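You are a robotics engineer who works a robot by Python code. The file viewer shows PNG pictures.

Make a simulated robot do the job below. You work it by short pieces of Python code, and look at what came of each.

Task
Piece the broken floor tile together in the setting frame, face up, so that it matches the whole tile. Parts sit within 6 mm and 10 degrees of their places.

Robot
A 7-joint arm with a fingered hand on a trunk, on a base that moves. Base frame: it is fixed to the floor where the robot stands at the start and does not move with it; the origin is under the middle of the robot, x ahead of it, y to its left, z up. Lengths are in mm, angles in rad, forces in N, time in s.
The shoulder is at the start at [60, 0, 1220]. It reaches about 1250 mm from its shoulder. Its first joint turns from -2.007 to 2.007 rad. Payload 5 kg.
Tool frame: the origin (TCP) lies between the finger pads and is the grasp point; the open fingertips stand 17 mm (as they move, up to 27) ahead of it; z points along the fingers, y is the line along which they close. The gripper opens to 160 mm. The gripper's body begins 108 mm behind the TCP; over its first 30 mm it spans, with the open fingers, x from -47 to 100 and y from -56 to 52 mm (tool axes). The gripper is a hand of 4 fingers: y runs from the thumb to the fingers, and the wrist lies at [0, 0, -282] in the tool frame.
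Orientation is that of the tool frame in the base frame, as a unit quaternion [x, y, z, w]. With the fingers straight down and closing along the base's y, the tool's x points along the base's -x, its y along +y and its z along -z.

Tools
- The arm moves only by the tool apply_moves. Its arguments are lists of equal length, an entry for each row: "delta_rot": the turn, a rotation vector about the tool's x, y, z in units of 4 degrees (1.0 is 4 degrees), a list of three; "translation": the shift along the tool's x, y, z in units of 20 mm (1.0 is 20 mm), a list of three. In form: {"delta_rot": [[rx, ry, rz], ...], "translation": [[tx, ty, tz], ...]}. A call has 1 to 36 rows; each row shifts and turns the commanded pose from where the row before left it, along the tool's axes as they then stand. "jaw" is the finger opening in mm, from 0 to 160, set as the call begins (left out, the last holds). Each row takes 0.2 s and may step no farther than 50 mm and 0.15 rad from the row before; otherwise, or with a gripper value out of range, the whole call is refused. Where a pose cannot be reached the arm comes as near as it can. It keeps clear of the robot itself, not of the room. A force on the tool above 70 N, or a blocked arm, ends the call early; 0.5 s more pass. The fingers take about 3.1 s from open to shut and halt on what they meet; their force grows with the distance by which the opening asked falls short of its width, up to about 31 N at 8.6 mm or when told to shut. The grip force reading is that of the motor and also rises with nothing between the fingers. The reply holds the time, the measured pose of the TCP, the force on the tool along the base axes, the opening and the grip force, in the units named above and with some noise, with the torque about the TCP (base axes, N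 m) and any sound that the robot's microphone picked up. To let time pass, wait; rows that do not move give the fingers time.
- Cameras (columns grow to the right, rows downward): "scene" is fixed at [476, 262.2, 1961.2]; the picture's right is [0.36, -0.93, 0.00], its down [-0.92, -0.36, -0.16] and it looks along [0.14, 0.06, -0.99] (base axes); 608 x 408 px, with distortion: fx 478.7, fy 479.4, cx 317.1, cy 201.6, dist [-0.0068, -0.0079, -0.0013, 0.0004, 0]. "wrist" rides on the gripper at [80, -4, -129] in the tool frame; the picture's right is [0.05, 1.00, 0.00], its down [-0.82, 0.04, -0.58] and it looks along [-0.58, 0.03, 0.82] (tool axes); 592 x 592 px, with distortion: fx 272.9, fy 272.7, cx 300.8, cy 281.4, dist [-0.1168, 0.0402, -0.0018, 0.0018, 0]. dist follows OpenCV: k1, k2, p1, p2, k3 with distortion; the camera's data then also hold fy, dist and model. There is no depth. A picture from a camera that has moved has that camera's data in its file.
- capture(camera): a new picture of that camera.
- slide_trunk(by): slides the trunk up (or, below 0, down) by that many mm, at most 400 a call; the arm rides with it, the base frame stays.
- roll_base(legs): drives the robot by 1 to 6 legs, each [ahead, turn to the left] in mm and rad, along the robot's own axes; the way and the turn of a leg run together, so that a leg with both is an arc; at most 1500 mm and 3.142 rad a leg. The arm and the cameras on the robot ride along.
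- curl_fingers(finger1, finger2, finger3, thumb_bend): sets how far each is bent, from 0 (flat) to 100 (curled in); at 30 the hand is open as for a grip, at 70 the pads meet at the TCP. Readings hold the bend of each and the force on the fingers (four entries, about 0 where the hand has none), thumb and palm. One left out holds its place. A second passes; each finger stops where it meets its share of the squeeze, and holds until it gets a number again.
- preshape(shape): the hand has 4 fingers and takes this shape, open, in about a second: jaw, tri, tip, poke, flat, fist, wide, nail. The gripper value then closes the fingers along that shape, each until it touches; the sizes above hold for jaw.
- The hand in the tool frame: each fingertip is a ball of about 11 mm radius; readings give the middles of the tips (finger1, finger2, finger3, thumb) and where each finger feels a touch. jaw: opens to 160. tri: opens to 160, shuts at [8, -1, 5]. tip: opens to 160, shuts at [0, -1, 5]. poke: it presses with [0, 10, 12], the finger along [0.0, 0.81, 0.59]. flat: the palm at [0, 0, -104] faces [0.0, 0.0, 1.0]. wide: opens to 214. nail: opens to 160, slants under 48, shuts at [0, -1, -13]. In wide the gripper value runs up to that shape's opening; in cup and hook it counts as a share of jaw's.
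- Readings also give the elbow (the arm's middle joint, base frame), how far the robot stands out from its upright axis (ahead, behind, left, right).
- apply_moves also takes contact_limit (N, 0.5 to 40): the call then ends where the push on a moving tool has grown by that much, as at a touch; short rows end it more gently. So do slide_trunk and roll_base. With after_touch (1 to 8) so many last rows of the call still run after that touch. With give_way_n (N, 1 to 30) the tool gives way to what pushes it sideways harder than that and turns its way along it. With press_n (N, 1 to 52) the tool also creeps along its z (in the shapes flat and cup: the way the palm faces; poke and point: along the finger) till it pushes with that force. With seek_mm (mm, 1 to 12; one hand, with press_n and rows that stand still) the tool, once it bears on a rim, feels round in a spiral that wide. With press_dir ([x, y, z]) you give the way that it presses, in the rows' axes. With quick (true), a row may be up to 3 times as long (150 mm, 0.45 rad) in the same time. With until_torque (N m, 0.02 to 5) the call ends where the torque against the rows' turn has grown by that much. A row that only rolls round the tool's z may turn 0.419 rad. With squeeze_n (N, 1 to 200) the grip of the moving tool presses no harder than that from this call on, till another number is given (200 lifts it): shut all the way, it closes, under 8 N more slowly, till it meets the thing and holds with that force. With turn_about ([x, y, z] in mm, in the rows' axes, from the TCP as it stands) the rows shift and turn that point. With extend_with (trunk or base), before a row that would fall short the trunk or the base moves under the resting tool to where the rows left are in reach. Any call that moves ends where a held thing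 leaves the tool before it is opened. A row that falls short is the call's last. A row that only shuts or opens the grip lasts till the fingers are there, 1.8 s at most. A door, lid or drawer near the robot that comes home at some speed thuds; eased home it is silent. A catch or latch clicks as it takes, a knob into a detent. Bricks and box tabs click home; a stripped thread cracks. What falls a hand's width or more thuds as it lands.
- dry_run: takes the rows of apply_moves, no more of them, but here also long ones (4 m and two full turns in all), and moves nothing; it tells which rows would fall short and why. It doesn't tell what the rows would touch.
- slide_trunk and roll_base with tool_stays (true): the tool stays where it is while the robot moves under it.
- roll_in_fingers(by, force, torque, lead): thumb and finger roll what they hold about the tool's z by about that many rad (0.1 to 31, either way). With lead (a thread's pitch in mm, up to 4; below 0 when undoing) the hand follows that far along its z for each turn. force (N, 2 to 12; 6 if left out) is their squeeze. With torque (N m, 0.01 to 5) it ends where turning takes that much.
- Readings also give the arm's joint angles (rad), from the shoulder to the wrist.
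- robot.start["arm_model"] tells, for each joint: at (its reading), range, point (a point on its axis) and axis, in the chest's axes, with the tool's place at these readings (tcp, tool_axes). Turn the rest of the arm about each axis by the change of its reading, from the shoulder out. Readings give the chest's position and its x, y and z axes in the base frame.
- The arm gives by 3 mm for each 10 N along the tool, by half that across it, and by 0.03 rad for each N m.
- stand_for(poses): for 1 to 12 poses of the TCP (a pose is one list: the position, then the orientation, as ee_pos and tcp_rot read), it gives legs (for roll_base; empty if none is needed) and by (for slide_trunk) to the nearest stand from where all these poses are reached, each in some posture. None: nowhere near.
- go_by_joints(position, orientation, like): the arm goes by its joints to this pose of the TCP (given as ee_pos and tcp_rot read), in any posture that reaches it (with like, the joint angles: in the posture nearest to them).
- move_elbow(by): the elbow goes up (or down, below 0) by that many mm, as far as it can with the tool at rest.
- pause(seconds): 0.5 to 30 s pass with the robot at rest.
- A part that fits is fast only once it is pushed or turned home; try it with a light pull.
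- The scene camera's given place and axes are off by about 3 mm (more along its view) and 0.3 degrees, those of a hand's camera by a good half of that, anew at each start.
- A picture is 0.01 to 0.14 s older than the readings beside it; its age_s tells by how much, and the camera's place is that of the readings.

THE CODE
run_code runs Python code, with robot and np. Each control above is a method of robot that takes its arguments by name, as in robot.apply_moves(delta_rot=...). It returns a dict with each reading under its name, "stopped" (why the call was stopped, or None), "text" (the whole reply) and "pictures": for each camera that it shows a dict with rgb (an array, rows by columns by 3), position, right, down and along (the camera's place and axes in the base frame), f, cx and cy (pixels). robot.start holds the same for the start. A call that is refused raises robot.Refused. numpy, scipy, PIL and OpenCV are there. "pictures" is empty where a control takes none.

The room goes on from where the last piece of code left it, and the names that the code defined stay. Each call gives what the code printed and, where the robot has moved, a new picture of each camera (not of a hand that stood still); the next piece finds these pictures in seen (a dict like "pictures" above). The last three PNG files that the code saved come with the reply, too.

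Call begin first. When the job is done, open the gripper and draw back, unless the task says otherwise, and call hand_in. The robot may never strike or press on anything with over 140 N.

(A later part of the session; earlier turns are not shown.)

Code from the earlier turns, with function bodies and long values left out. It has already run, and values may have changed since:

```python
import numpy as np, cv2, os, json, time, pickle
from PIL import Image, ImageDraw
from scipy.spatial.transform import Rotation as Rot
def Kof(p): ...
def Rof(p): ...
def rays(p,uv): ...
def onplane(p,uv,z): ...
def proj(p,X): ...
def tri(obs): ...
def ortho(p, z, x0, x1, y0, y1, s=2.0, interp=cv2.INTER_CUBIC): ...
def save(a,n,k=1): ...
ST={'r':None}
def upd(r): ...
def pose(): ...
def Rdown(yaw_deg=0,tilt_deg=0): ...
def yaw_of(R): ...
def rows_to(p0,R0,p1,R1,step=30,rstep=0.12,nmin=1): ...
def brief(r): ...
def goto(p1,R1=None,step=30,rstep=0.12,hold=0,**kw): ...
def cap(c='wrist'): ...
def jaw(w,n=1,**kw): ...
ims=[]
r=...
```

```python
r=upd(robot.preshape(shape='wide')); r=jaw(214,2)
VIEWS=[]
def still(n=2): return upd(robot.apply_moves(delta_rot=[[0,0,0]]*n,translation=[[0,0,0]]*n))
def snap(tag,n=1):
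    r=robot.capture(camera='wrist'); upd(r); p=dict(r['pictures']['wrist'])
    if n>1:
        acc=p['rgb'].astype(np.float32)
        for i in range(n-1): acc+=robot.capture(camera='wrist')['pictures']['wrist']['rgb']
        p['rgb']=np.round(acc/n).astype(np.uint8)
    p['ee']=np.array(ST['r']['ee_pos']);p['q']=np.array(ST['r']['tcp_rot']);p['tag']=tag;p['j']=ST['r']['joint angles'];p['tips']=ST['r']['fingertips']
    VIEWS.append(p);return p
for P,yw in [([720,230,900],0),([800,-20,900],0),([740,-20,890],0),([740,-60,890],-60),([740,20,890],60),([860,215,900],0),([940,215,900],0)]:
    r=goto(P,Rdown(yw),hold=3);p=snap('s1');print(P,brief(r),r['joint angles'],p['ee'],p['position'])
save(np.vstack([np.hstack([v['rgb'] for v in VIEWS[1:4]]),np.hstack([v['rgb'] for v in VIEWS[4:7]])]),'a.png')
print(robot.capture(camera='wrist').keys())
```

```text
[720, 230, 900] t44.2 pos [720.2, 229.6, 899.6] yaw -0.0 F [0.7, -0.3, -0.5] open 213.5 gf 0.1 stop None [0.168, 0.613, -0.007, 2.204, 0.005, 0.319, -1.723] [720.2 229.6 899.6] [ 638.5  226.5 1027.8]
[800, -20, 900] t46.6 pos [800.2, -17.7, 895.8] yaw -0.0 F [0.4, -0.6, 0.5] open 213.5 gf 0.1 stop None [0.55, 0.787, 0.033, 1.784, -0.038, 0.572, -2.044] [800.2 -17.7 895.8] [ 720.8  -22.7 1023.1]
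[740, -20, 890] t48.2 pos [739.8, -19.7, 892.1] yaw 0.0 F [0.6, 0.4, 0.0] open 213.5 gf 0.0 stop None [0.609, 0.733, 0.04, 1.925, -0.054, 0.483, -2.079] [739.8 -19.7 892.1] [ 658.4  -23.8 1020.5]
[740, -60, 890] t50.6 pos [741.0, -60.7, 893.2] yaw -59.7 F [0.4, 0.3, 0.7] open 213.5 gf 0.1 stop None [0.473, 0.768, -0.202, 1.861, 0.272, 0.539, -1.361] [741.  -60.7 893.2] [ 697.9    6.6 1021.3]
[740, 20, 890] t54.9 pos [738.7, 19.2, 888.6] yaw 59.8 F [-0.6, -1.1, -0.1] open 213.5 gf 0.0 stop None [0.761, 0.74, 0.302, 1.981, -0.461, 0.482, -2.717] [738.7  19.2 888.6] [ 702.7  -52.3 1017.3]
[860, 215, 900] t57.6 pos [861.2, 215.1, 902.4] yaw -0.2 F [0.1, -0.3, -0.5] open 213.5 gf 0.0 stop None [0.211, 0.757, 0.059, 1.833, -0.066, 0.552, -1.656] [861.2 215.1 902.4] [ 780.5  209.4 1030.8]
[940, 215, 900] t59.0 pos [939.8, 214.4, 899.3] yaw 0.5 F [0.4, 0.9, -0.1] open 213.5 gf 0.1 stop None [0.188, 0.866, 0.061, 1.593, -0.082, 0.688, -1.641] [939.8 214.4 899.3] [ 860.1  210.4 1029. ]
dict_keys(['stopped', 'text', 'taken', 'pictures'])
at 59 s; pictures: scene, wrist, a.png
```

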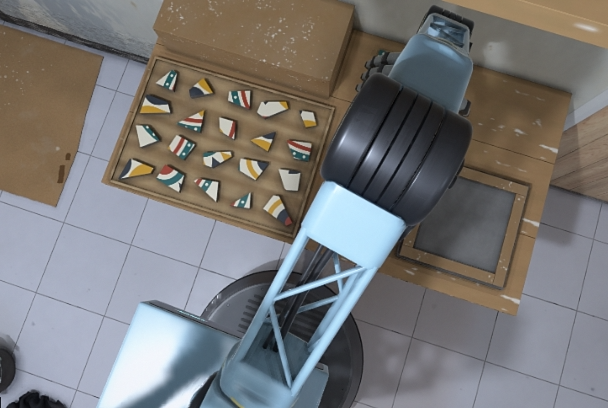

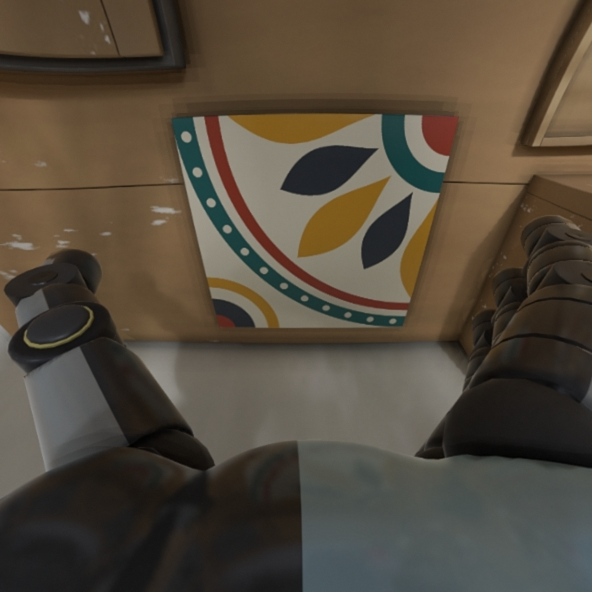

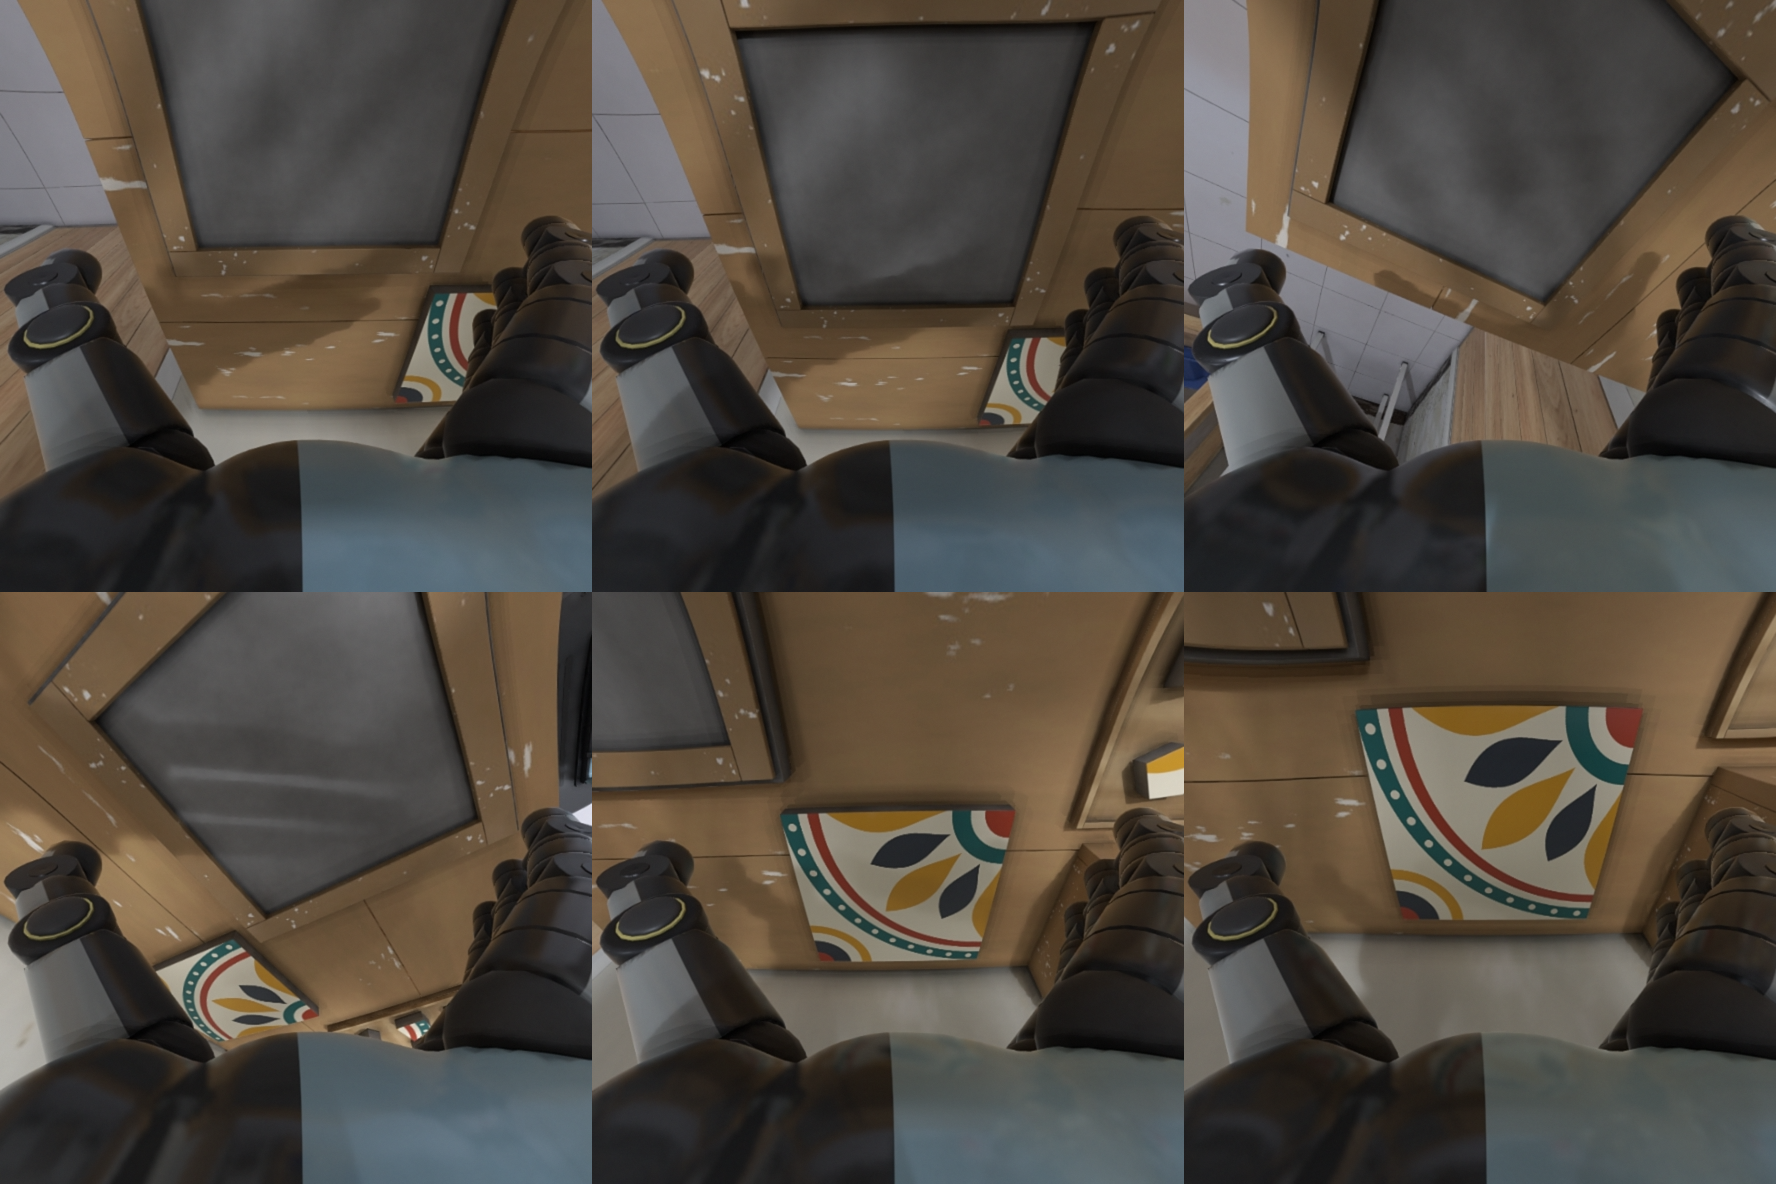

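```python
lib3=r'''
CMD={}
def sync():
    CMD['p'],CMD['R']=pose()
def go(p1,R1=None,step=30,rstep=0.12,hold=0,nmin=1,**kw):
    p0,R0=CMD['p'],CMD['R']
    if R1 is None: R1=R0
    D,T=rows_to(p0,R0,p1,R1,step,rstep,nmin)
    D+=[[0,0,0]]*hold;T+=[[0,0,0]]*hold
    for i in range(0,len(D),36):
        r=upd(robot.apply_moves(delta_rot=D[i:i+36],translation=T[i:i+36],**kw))
        if r['stopped']:
            sync(); return r
    CMD['p']=np.array(p1,float);CMD['R']=R1
    return r
def err():
    p,R=pose(); return (p-CMD['p']).round(1),np.degrees((R*CMD['R'].inv()).as_rotvec()).round(2)
'''
open('lib3.py','w').write(lib3); exec(lib3)
sync()
r=go([760,215,920],Rdown(0),hold=2);print(err())
for P,yw in [([760,420,910],0),([770,430,880],0),([770,560,880],0),([770,690,880],0),([760,790,880],0),([680,790,880],0),([680,690,880],0),([690,560,880],0),([690,430,880],0),([610,430,880],0),([610,560,880],0),([600,690,880],0),([600,790,880],0)]:
    r=go(P,Rdown(yw),hold=3);p=snap('t1');print(P,err(),r['force'],r['stopped'],p['position'])
    if r['stopped']: break
save(np.vstack([np.hstack([v['rgb'][:440] for v in VIEWS[8+3*k:11+3*k]]) for k in range(4)]),'a.png')
```

```text
(array([ 0.2,  2.2, -1.1]), array([ 0.23,  0.11, -0.11]))
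[760, 420, 910] (array([ 1.5, -0.1,  3.5]), array([ 0.11,  0.23, -0.11])) [-0.1, -1.0, -0.8] None [ 682.8  415.  1042.5]
[770, 430, 880] (array([1.6, 2.2, 1. ]), array([ 0.11,  0.23, -0.11])) [-0.1, -0.4, -0.2] None [ 691.1  426.9 1010. ]
[770, 560, 880] (array([2. , 1.9, 0.5]), array([ 0.11,  0.23, -0.11])) [0.7, 1.1, 0.4] None [ 691.6  560.  1009.9]
[770, 690, 880] (array([4.8, 2.9, 0.1]), array([ 0.11,  0.23, -0.11])) [-0.1, 0.3, 1.0] None [ 694.8  687.9 1009.9]
[760, 790, 880] (array([2.5, 1. , 2.9]), array([ 0.11,  0.23, -0.11])) [-0.6, -0.1, -0.2] None [ 684.1  788.4 1010.6]
[680, 790, 880] (array([2.6, 3.1, 1.1]), array([ 0.34, -0.11, -0.11])) [0.6, 0.4, -0.4] None [ 601.6  787.7 1010.4]
[680, 690, 880] (array([1.1, 1.3, 3.5]), array([ 0.46,  0.  , -0.11])) [0.0, -1.1, -0.5] None [ 600.9  686.7 1010.9]
[690, 560, 880] (array([ 1.7,  2. , -0.9]), array([ 0.46,  0.  , -0.11])) [0.6, 0.4, -0.1] None [ 611.4  557.  1008.4]
[690, 430, 880] (array([1.1, 0.5, 2.3]), array([ 0.46,  0.  , -0.11])) [-0.4, -0.9, -0.2] None [ 611.6  426.5 1008.9]
[610, 430, 880] (array([ 1.9,  4.2, -0.3]), array([ 0.34,  0.  , -0.11])) [-0.4, -0.1, 0.5] None [ 530.1  428.  1007.5]
[610, 560, 880] (array([2.2, 5.2, 1.4]), array([ 0.34,  0.  , -0.11])) [-0.1, 0.0, -0.1] None [ 533.1  560.  1009.2]
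[600, 690, 880] (array([4.5, 1.5, 0.1]), array([ 0.34,  0.  , -0.11])) [-1.1, 0.7, 0.4] None [ 523.8  685.8 1008.9]
[600, 790, 880] (array([4.5, 4.3, 1.7]), array([ 0.34,  0.  , -0.11])) [-0.8, 0.2, -0.8] None [ 524.7  790.9 1009.6]
at 82 s; pictures: scene, wrist, a.png
```

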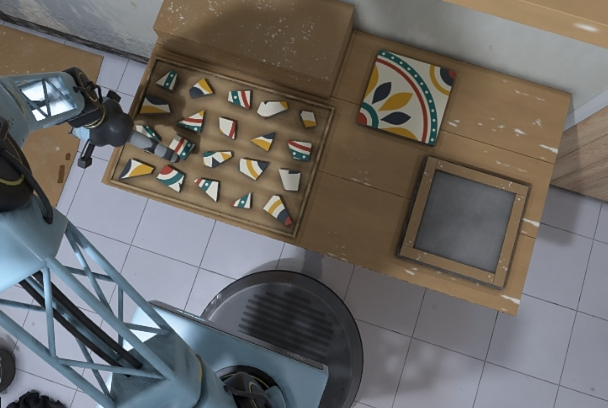

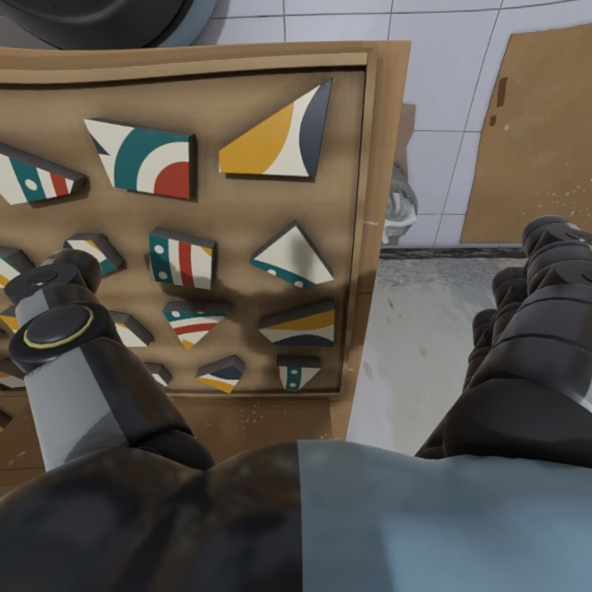

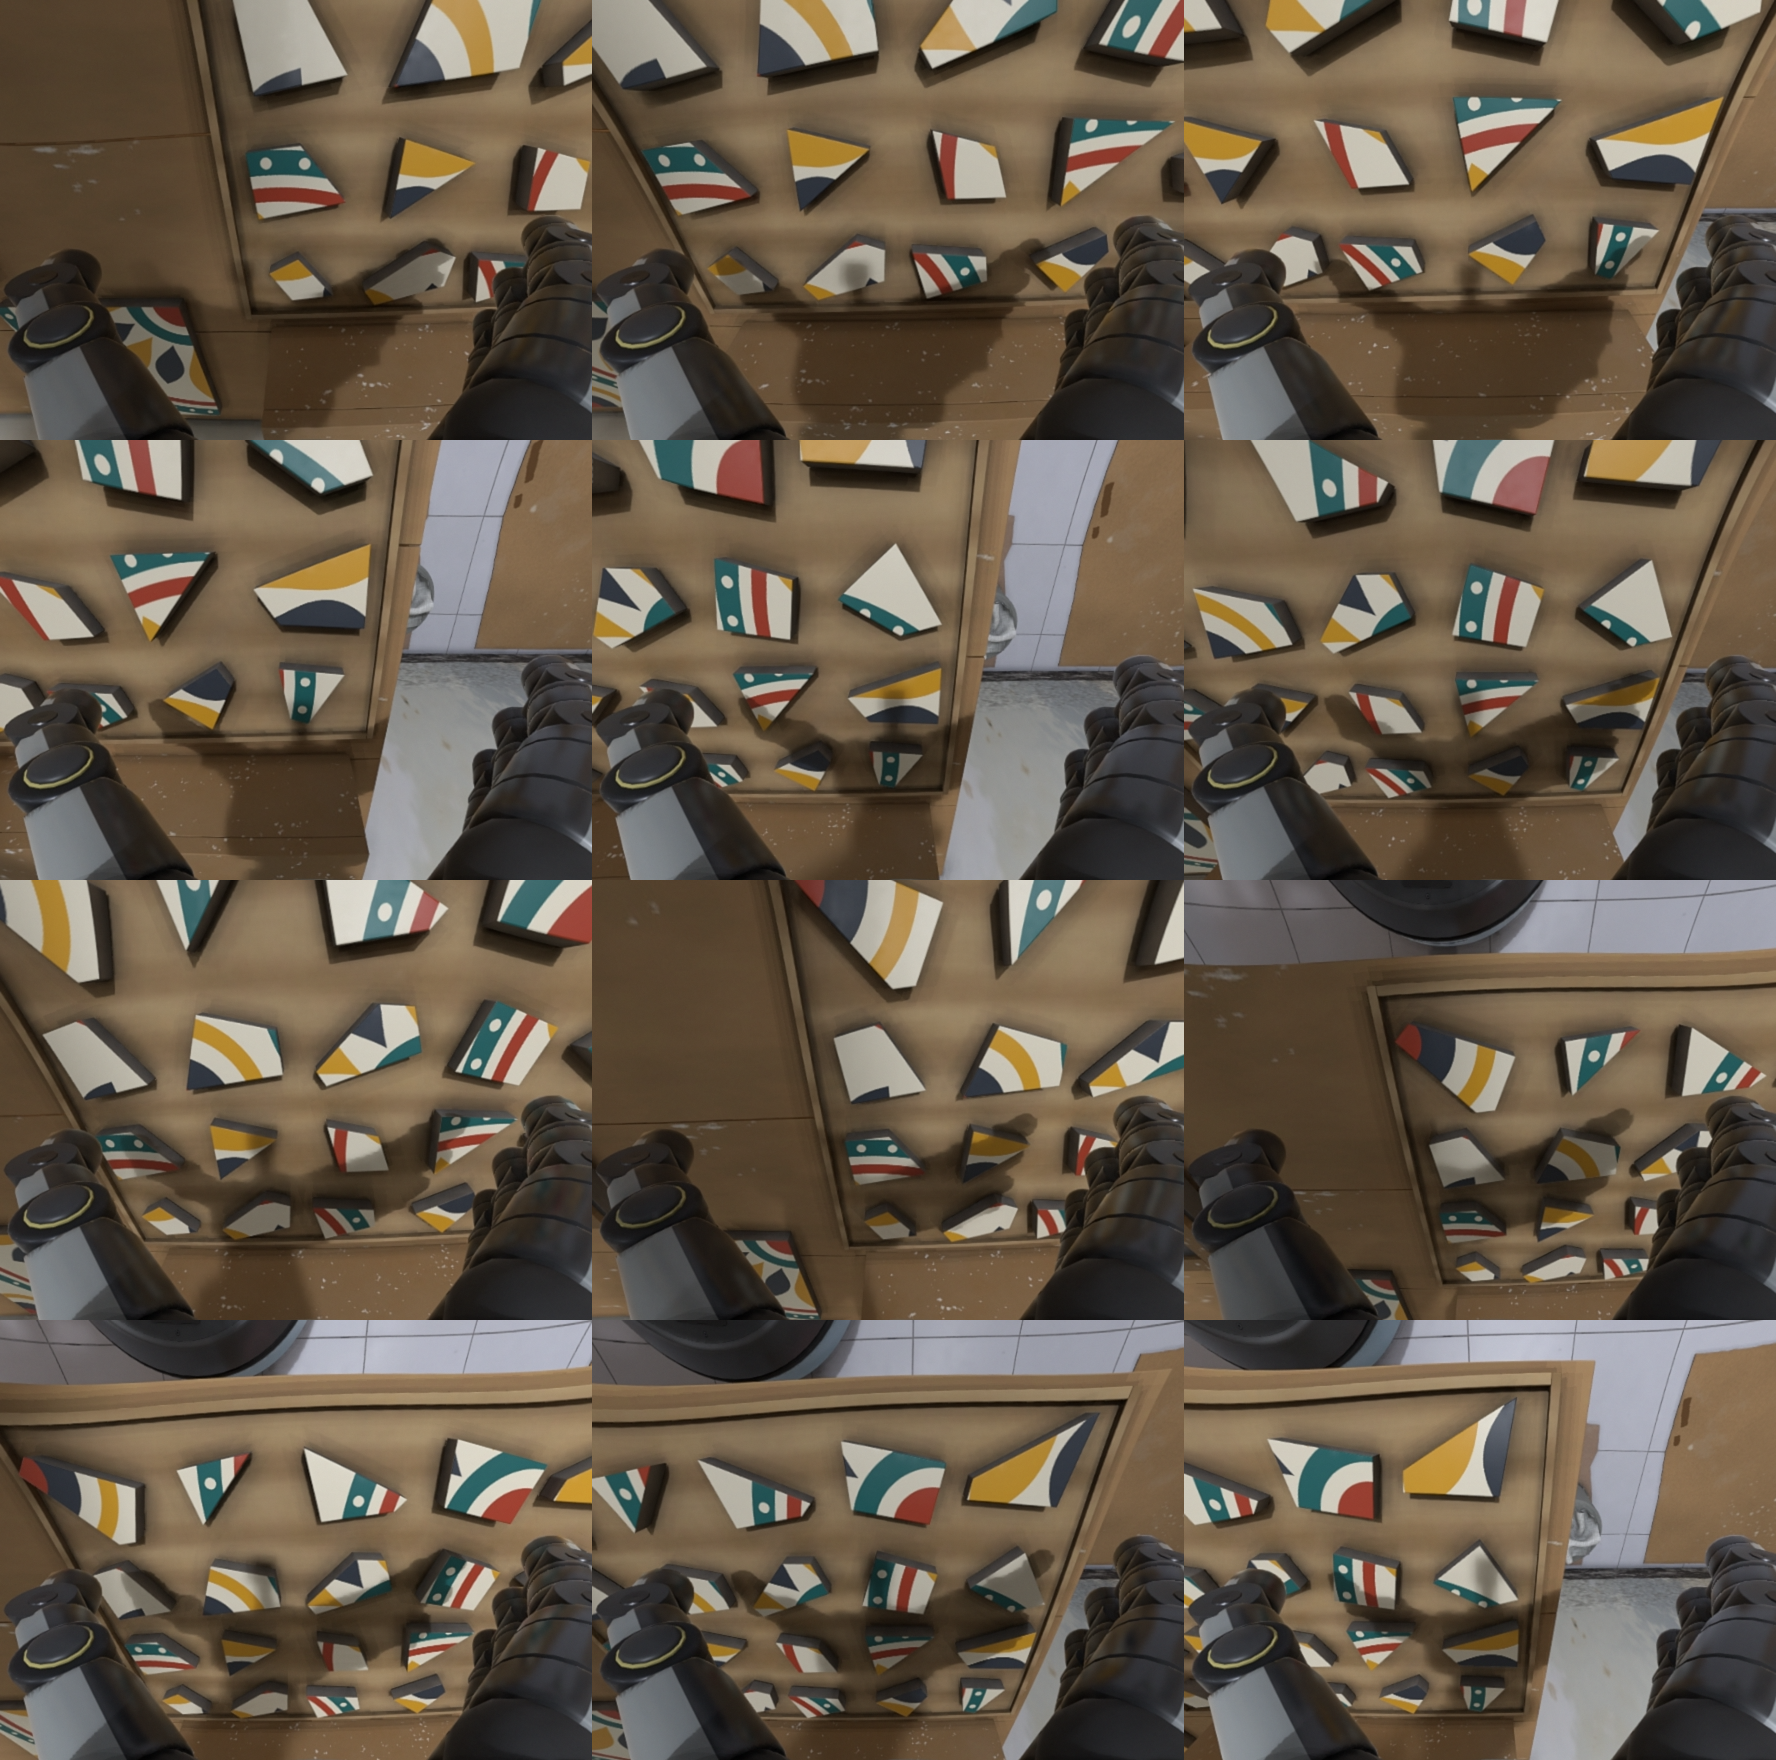

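```python
pickle.dump(VIEWS,open('views.pkl','wb'))
from scipy.optimize import least_squares
from scipy.sparse import lil_matrix
# hand mask for wide shape: static dark pixels
hm=np.zeros((592,592),np.uint8)
cv2.fillPoly(hm,[np.array([[0,245],[105,240],[125,320],[225,440],[400,430],[455,330],[480,260],[520,205],[592,205],[592,592],[0,592]])],1)
HM_WIDE=hm
sift=cv2.SIFT_create(contrastThreshold=0.02)
def feats(p,z=803,s=1.5,box=(480,1120,-220,880)):
    x0,x1,y0,y1=box
    o=ortho(p,z,x0,x1,y0,y1,s)
    q=dict(p);q['rgb']=(1-HM_WIDE)*255; m=ortho(q,z,x0,x1,y0,y1,s,cv2.INTER_NEAREST)
    r=np.arange(m.shape[0]);c=np.arange(m.shape[1]);C,R=np.meshgrid(c,r)
    dist=np.hypot(x1-R/s-p['position'][0],y1-C/s-p['position'][1])
    m=cv2.erode(m,np.ones((11,11),np.uint8)); m[dist>1.3*(p['position'][2]-z)]=0
    k,d=sift.detectAndCompute(cv2.cvtColor(o,cv2.COLOR_RGB2GRAY),m)
    P=np.array([[x1-a.pt[1]/s,y1-a.pt[0]/s,z] for a in k])
    return P,d,proj(p,P),o,m
F=[feats(p) for p in VIEWS]
print([len(f[0]) for f in F])
pairs=[]
for i in range(len(F)):
  for j in range(i+1,len(F)):
    Pi,di,ui=F[i][:3];Pj,dj,uj=F[j][:3]
    D=np.linalg.norm(Pi[:,None,:2]-Pj[None,:,:2],axis=2)
    E=np.sqrt(np.maximum((di**2).sum(1)[:,None]+(dj**2).sum(1)[None]-2*di@dj.T,0)); E[D>25]=1e4
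    for a in range(len(Pi)):
        o=np.argsort(E[a])[:2]
        if E[a,o[0]]<200 and E[a,o[0]]<0.7*E[a,o[1]] and np.argmin(E[:,o[0]])==a: pairs.append((i,a,j,o[0]))
print(len(pairs))
par={}
def fnd(x):
    while par.setdefault(x,x)!=x: x=par[x]
    return x
for i,a,j,b in pairs: par[fnd((i,a))]=fnd((j,b))
tr={}
for x in list(par): tr.setdefault(fnd(x),[]).append(x)
tracks=[t for t in tr.values() if len(t)>=2 and len(set(v for v,_ in t))==len(t)]
T3=[]
for t in tracks:
    obs=[(VIEWS[v],F[v][2][a]) for v,a in t]
    X,res=tri(obs); 
    if 760<X[2]<1000 and np.abs(res).max()<8: T3.append((X,[(v,F[v][2][a]) for v,a in t]))
print(len(T3))
Xs=np.array([t[0] for t in T3]); print(np.histogram(Xs[:,2],bins=np.arange(770,840,3)))
```

```text
[162, 278, 189, 290, 275, 294, 238, 339, 292, 389, 343, 305, 341, 385, 411, 281, 254, 378, 349, 337]
1015
499
(array([  2,   0,   4,   1,   2,   1,   5,   3,   6,  18,  27,  10,   9,
        21,  27,  58,  46, 107,  90,  15,  20,   6,   1]), array([770, 773, 776, 779, 782, 785, 788, 791, 794, 797, 800, 803, 806,
       809, 812, 815, 818, 821, 824, 827, 830, 833, 836, 839]))
at 82 s; pictures: none, as the robot has not moved
```

```python
def build_tracks(F,VIEWS,rad=20):
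    pairs=[]
    for i in range(len(F)):
      for j in range(i+1,len(F)):
        Pi,di,ui=F[i][:3];Pj,dj,uj=F[j][:3]
        D=np.linalg.norm(Pi[:,None,:2]-Pj[None,:,:2],axis=2)
        E=np.sqrt(np.maximum((di**2).sum(1)[:,None]+(dj**2).sum(1)[None]-2*di@dj.T,0)); E[D>rad]=1e4
        for a in range(len(Pi)):
            o=np.argsort(E[a])[:2]
            if E[a,o[0]]<220 and E[a,o[0]]<0.75*E[a,o[1]] and np.argmin(E[:,o[0]])==a: pairs.append((i,a,j,o[0]))
    par={}
    def fnd(x):
        while par.setdefault(x,x)!=x: x=par[x]
        return x
    for i,a,j,b in pairs: par[fnd((i,a))]=fnd((j,b))
    tr={}
    for x in list(par): tr.setdefault(fnd(x),[]).append(x)
    T3=[]
    for t in tr.values():
        if len(t)<2 or len(set(v for v,_ in t))!=len(t): continue
        X,res=tri([(VIEWS[v],F[v][2][a]) for v,a in t])
        if 760<X[2]<1000 and np.abs(res).max()<6: T3.append((X,[(v,F[v][2][a]) for v,a in t]))
    return T3
F=[feats(p,820,2.0) for p in VIEWS]; T3=build_tracks(F,VIEWS); print(len(T3))
def adj(p,he,dv=np.zeros(6)):
    q=dict(p);R=Rof(p)
    pos=p['position']+R@he[:3]+dv[:3]
    R2=Rot.from_rotvec(np.radians(dv[3:])).as_matrix()@R@Rot.from_rotvec(np.radians(he[3:])).as_matrix()
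    q['position']=pos;q['right'],q['down'],q['along']=R2.T;return q
def bundle(VIEWS,T3,sp=1.0,sr=0.15):
    nv=len(VIEWS);n=len(T3)
    ob=[[] for _ in VIEWS]
    for k,(X,o) in enumerate(T3):
        for v,uv in o: ob[v].append((k,uv))
    idx=[np.array([k for k,_ in o],int) for o in ob];uvs=[np.array([u for _,u in o]).reshape(-1,2) for o in ob]
    def f(x):
        he=x[:6];dv=x[6:6+6*nv].reshape(nv,6);X=x[6+6*nv:].reshape(n,3)
        r=[((proj(adj(VIEWS[v],he,dv[v]),X[idx[v]])-uvs[v])/0.4).ravel() for v in range(nv)]
        r=np.concatenate(r); r=r/(1+(r/2)**2)**.25
        return np.r_[r,he/np.array([2,2,2,.2,.2,.2]),(dv/np.array([sp]*3+[sr]*3)).ravel()]
    m=sum(len(i) for i in idx)*2
    S=lil_matrix((m+6+6*nv,6+6*nv+3*n),dtype=int);row=0
    for v in range(nv):
        for k in idx[v]:
            S[row:row+2,:6]=1;S[row:row+2,6+6*v:12+6*v]=1;S[row:row+2,6+6*nv+3*k:9+6*nv+3*k]=1;row+=2
    for i in range(6+6*nv): S[m+i,i]=1
    x0=np.r_[np.zeros(6+6*nv),np.array([t[0] for t in T3]).ravel()]
    s=least_squares(f,x0,jac_sparsity=S,x_scale='jac',max_nfev=60,tr_options={'atol':1e-10,'btol':1e-10})
    print('rms',np.sqrt(np.mean(s.fun[:m]**2))*.4,s.nfev)
    return s.x[:6],s.x[6:6+6*nv].reshape(nv,6),s.x[6+6*nv:].reshape(n,3)
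t=time.time();he,dv,Xs=bundle(VIEWS,T3);print(time.time()-t)
np.set_printoptions(suppress=True,linewidth=160)
print(he.round(2));print(dv.round(2))
AV=[adj(p,he,d) for p,d in zip(VIEWS,dv)]
for nm,m in dict(tray=(Xs[:,1]>370)&(Xs[:,0]<860),tile=(Xs[:,0]>870)&(Xs[:,1]>110)&(Xs[:,1]<320),frame=(Xs[:,0]<860)&(Xs[:,1]<110)).items():
    h=np.histogram(Xs[m,2],bins=np.arange(790,840,1)); print(nm,[(int(b),int(c)) for c,b in zip(*h) if c])
```

```text
593
rms 0.3715024923185446 45
13.49909234046936
[-0.89  1.78  1.33 -0.12 -0.12  0.07]
[[ 0.21 -1.47 -0.67  0.06  0.1  -0.05]
 [-0.48  0.76  1.1   0.07  0.15 -0.01]
 [ 0.75 -0.41 -0.21  0.09 -0.11 -0.05]
 [-0.35 -0.58  0.23 -0.04 -0.07 -0.04]
 [ 0.23  0.    0.25 -0.04 -0.03 -0.03]
 [-0.    0.44 -0.46  0.04 -0.01 -0.02]
 [-0.14  0.13 -1.06 -0.11 -0.07  0.09]
 [-0.87  0.99 -0.1  -0.08 -0.02 -0.02]
 [ 0.74  0.4  -0.3  -0.03 -0.16  0.03]
 [ 0.28 -1.51 -0.62 -0.07  0.09  0.  ]
 [-0.08  0.27 -0.32 -0.09  0.17 -0.06]
 [-0.61 -1.    0.94 -0.05  0.07 -0.14]
 [ 0.55  0.92  0.65 -0.02 -0.02 -0.06]
 [-0.83 -0.   -0.19 -0.09 -0.16  0.12]
 [-0.03  0.98 -0.95  0.09 -0.1   0.02]
 [-0.45 -0.69  0.88  0.03 -0.04  0.02]
 [ 0.81  0.21  0.08  0.08 -0.07  0.09]
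 [-0.22  0.77  0.08 -0.11  0.01 -0.08]
 [ 0.77  0.59  0.48  0.1   0.11  0.01]
 [-0.26 -0.78  0.21  0.06  0.05  0.09]]
tray [(792, 1), (797, 1), (799, 3), (800, 4), (801, 1), (803, 1), (804, 3), (806, 4), (807, 2), (808, 10), (809, 5), (810, 7), (811, 5), (812, 5), (813, 9), (814, 2), (815, 4), (816, 2), (817, 2), (818, 1), (819, 4), (820, 3), (821, 6), (822, 10), (823, 14), (824, 109), (825, 68), (826, 16), (827, 6), (828, 3), (829, 6), (831, 4), (832, 2), (833, 2), (836, 1), (837, 1)]
tile [(800, 3), (812, 1), (813, 1), (814, 2), (815, 13), (816, 30), (817, 11), (818, 3), (819, 5), (820, 2), (822, 1), (831, 1)]
frame [(797, 2), (798, 2), (800, 1), (806, 1), (810, 1), (821, 1), (823, 1), (827, 3), (829, 7), (830, 54), (831, 27), (832, 7), (833, 2), (836, 1)]
at 82 s; pictures: none, as the robot has not moved
```

```python
ZP=824.7;ZT=816.5;ZR=830.8
HE=he.copy()
cen={1:(800,795),2:(808,708),3:(822,605),4:(826,525),5:(835,428),6:(725,800),7:(722,692),8:(740,608),9:(742,508),10:(752,417),
11:(645,790),12:(652,695),13:(655,603),14:(668,512),15:(675,412),16:(558,778),17:(572,688),18:(582,588),19:(578,495),20:(595,412)}
def bestview(c,z,views,rad=45):
    sc=[]
    for p in views:
        pts=np.array([[c[0]+a,c[1]+b,z] for a in(-rad,0,rad) for b in (-rad,0,rad)])
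        uv=proj(p,pts)
        if uv.min()<2 or uv.max()>589 or HM_WIDE[uv[:,1].astype(int),uv[:,0].astype(int)].any(): sc.append(0);continue
        J=np.c_[uv[7]-uv[1],uv[5]-uv[3]]/(2*rad); sc.append(np.linalg.svd(J)[1][1])
    return np.argsort(sc)[::-1],np.sort(sc)[::-1]
tiles=[]
for k,c in cen.items():
    o,s=bestview(c,ZP,AV,36)
    im=Image.fromarray(ortho(AV[o[0]],ZP,c[0]-50,c[0]+50,c[1]-50,c[1]+50,3.6));ImageDraw.Draw(im).text((3,3),'%d v%d %.2f'%(k,o[0],s[0]),fill='white');tiles.append(np.array(im))
save(np.vstack([np.hstack(tiles[5*i:5*i+5]) for i in range(4)]),'a.png')
save(np.hstack([ortho(AV[6],ZT,850,1100,90,340,3.5),ortho(AV[2],ZR,600,860,-155,105,3.5*250/260)]),'b.png')
```

```text
at 82 s; pictures: a.png, b.png
```

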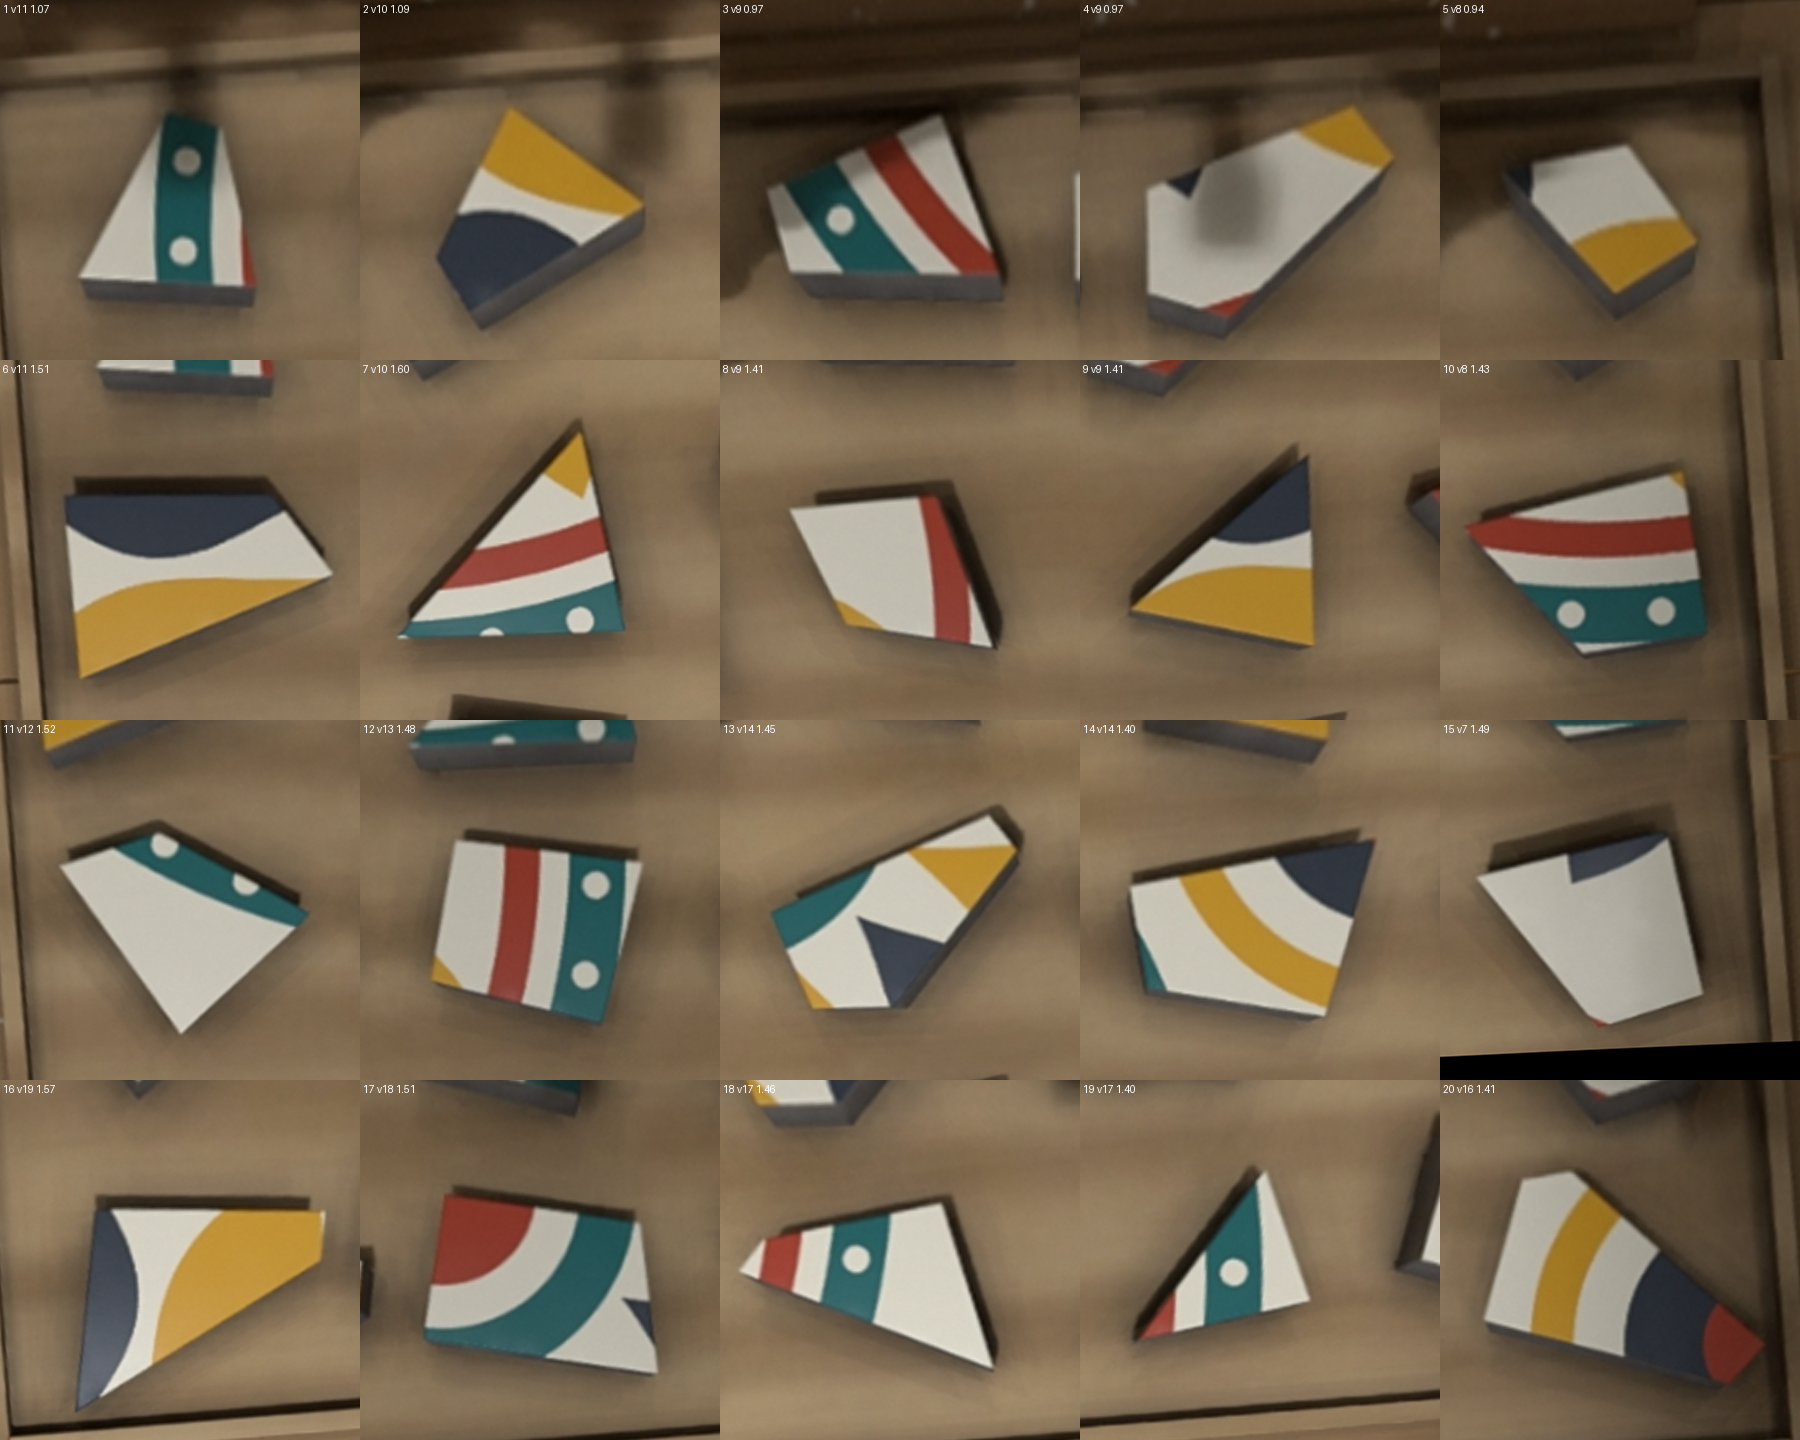

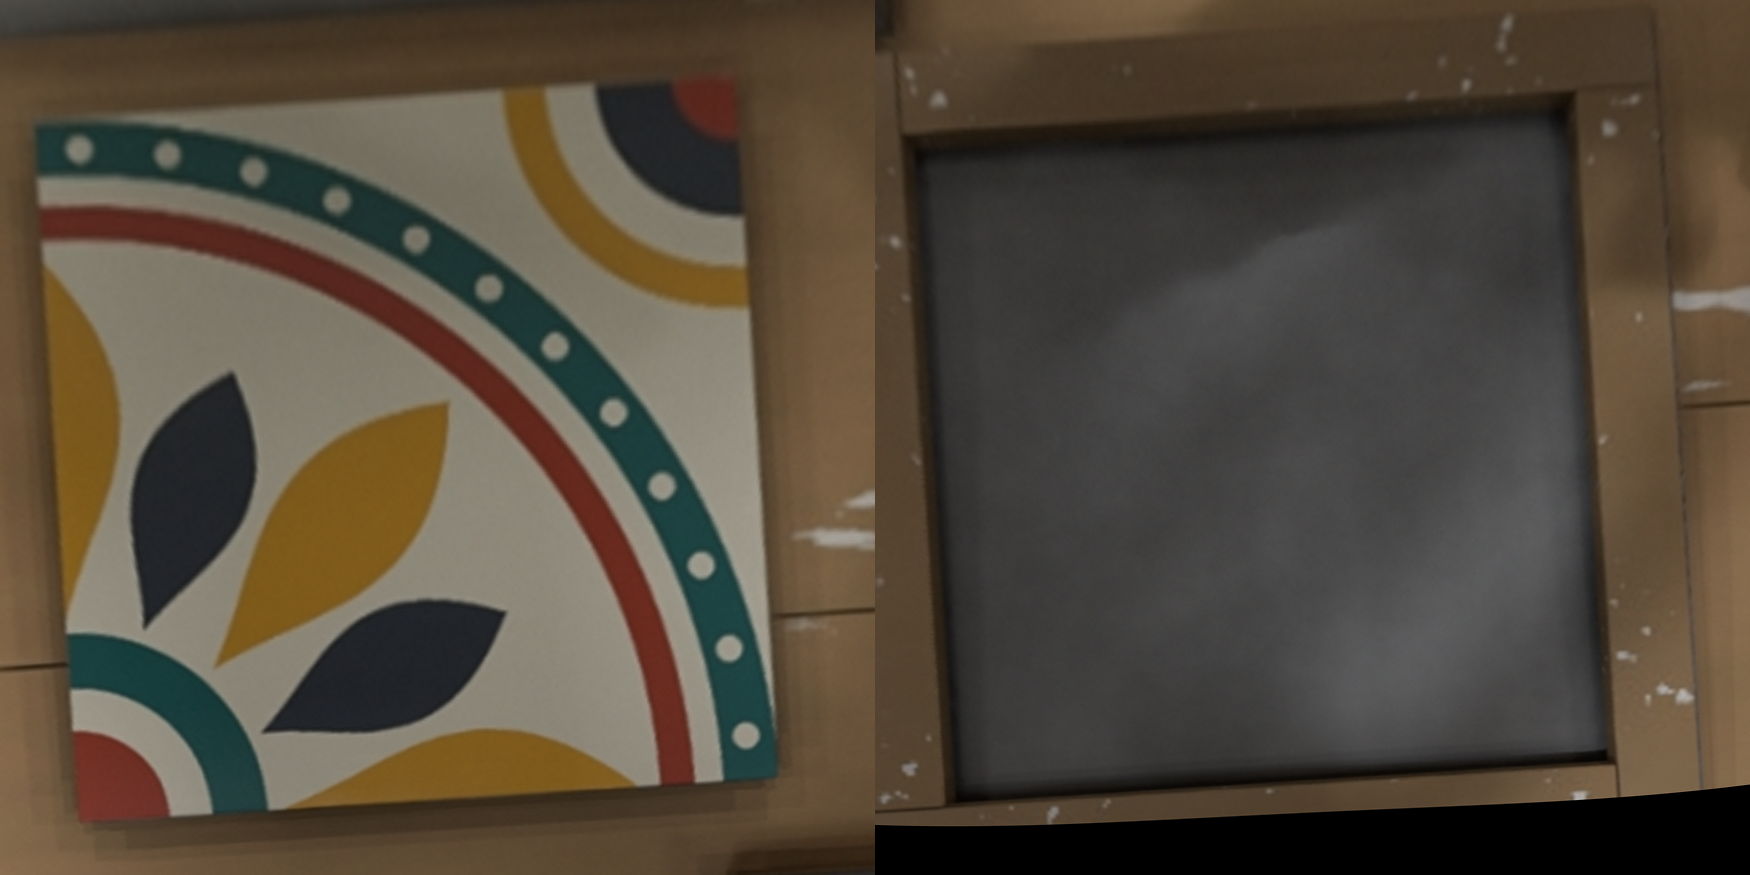

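```python
VP={1:[(166,112),(220,126),(256,286),(79,277)],2:[(511,106),(645,206),(470,305),(436,258)],3:[(767,189),(941,114),(1000,274),(791,271)],
4:[(1147,191),(1354,105),(1394,158),(1228,317),(1149,292)],5:[(1503,168),(1629,145),(1697,241),(1616,294)],6:[(65,495),(272,496),(333,574),(81,679)],
7:[(581,432),(625,630),(397,638)],8:[(790,509),(937,495),(995,648),(848,624)],9:[(1308,456),(1314,645),(1130,609)],10:[(1466,526),(1683,471),(1707,633),(1583,653)],
11:[(60,866),(160,831),(310,912),(181,1034)],12:[(457,840),(642,863),(602,1023),(432,980)],13:[(771,912),(989,815),(1017,851),(890,1007),(814,1008)],
14:[(1130,887),(1375,840),(1325,1016),(1149,988)],15:[(1477,878),(1668,838),(1703,993),(1600,1026)],16:[(96,1210),(325,1212),(321,1261),(77,1411)],
17:[(445,1194),(639,1223),(657,1374),(424,1340)],18:[(739,1271),(764,1240),(942,1203),(994,1367)],19:[(1266,1171),(1310,1300),(1137,1340)],
20:[(1523,1179),(1572,1172),(1764,1343),(1728,1384),(1484,1320)]}
def area(P): x,y=P.T; return .5*np.sum(x*np.roll(y,-1)-y*np.roll(x,-1))
def centroid(P):
    x,y=P.T;c=x*np.roll(y,-1)-y*np.roll(x,-1);return np.array([((x+np.roll(x,-1))*c).sum(),((y+np.roll(y,-1))*c).sum()])/(3*c.sum())
PW={};BV={}
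for k,v in VP.items():
    v=np.array(v,float)-[360*((k-1)%5),360*((k-1)//5)]
    P=np.c_[cen[k][0]+50-v[:,1]/3.6,cen[k][1]+50-v[:,0]/3.6]
    if area(P)<0:P=P[::-1]
    PW[k]=P;BV[k]=bestview(cen[k],ZP,AV,36)[0][0]
print({k:round(area(P)) for k,P in PW.items()},sum(area(P) for P in PW.values()))
# tile frame: (a,b): a along +x-ish, b along +y-ish, origin centre
tc=np.array([(37,124),(737,76),(777,777),(79,822)],float); TW=np.c_[1100-tc[:,1]/3.5,340-tc[:,0]/3.5]
print(TW,[np.linalg.norm(TW[i]-TW[i-1]) for i in range(4)])
Ht=cv2.getPerspectiveTransform(np.float32([[100,100],[100,-100],[-100,-100],[-100,100]]),np.float32(TW))
def sample(p,XY,z):
    uv=proj(p,np.c_[XY.reshape(-1,2),np.full(XY.size//2,z)]).astype(np.float32).reshape(XY.shape)
    return cv2.remap(p['rgb'],uv[...,0],uv[...,1],cv2.INTER_CUBIC)
TS=4;g=100-(np.arange(200*TS)+.5)/TS
A,B=np.meshgrid(g,g,indexing='ij');AB=np.stack([A,B],-1)
TI=sample(AV[6],cv2.perspectiveTransform(AB.reshape(-1,1,2),Ht).reshape(AB.shape),ZT)
def classify(im):
    im=im.astype(np.float32);R,G,Bc=im[...,0],im[...,1],im[...,2];s=R+G+Bc+1
    r,gc,b=R/s,G/s,Bc/s
    L=np.zeros(im.shape[:2],np.uint8) # 0 white 1 teal 2 red 3 yellow 4 navy
    L[(r<0.29)&(gc>0.36)]=1; L[(r>0.42)&(gc<0.31)]=2; L[(b<0.22)&(gc>=0.31)]=3; L[(b>0.35)&(gc<=0.36)]=4
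    return L
PAL=np.array([[205,200,182],[35,105,100],[160,55,42],[195,145,40],[50,55,72]],np.float32)
TL=classify(TI)
save(np.hstack([TI,PAL[TL]]),'a.png')
```

```text
{1: 1471, 2: 1522, 3: 1903, 4: 2166, 5: 1152, 6: 2474, 7: 1755, 8: 1498, 9: 1333, 10: 2105, 11: 1921, 12: 2137, 13: 1872, 14: 2238, 15: 1941, 16: 2215, 17: 2450, 18: 1598, 19: 929, 20: 2408} 37088.61882716055
[[1064.57142857  329.42857143]
 [1078.28571429  129.42857143]
 [ 878.          118.        ]
 [ 865.14285714  317.42857143]] [np.float64(199.789276744376), np.float64(200.46965264760917), np.float64(200.61151410583767), np.float64(199.84259111733365)]
at 82 s; pictures: a.png
```

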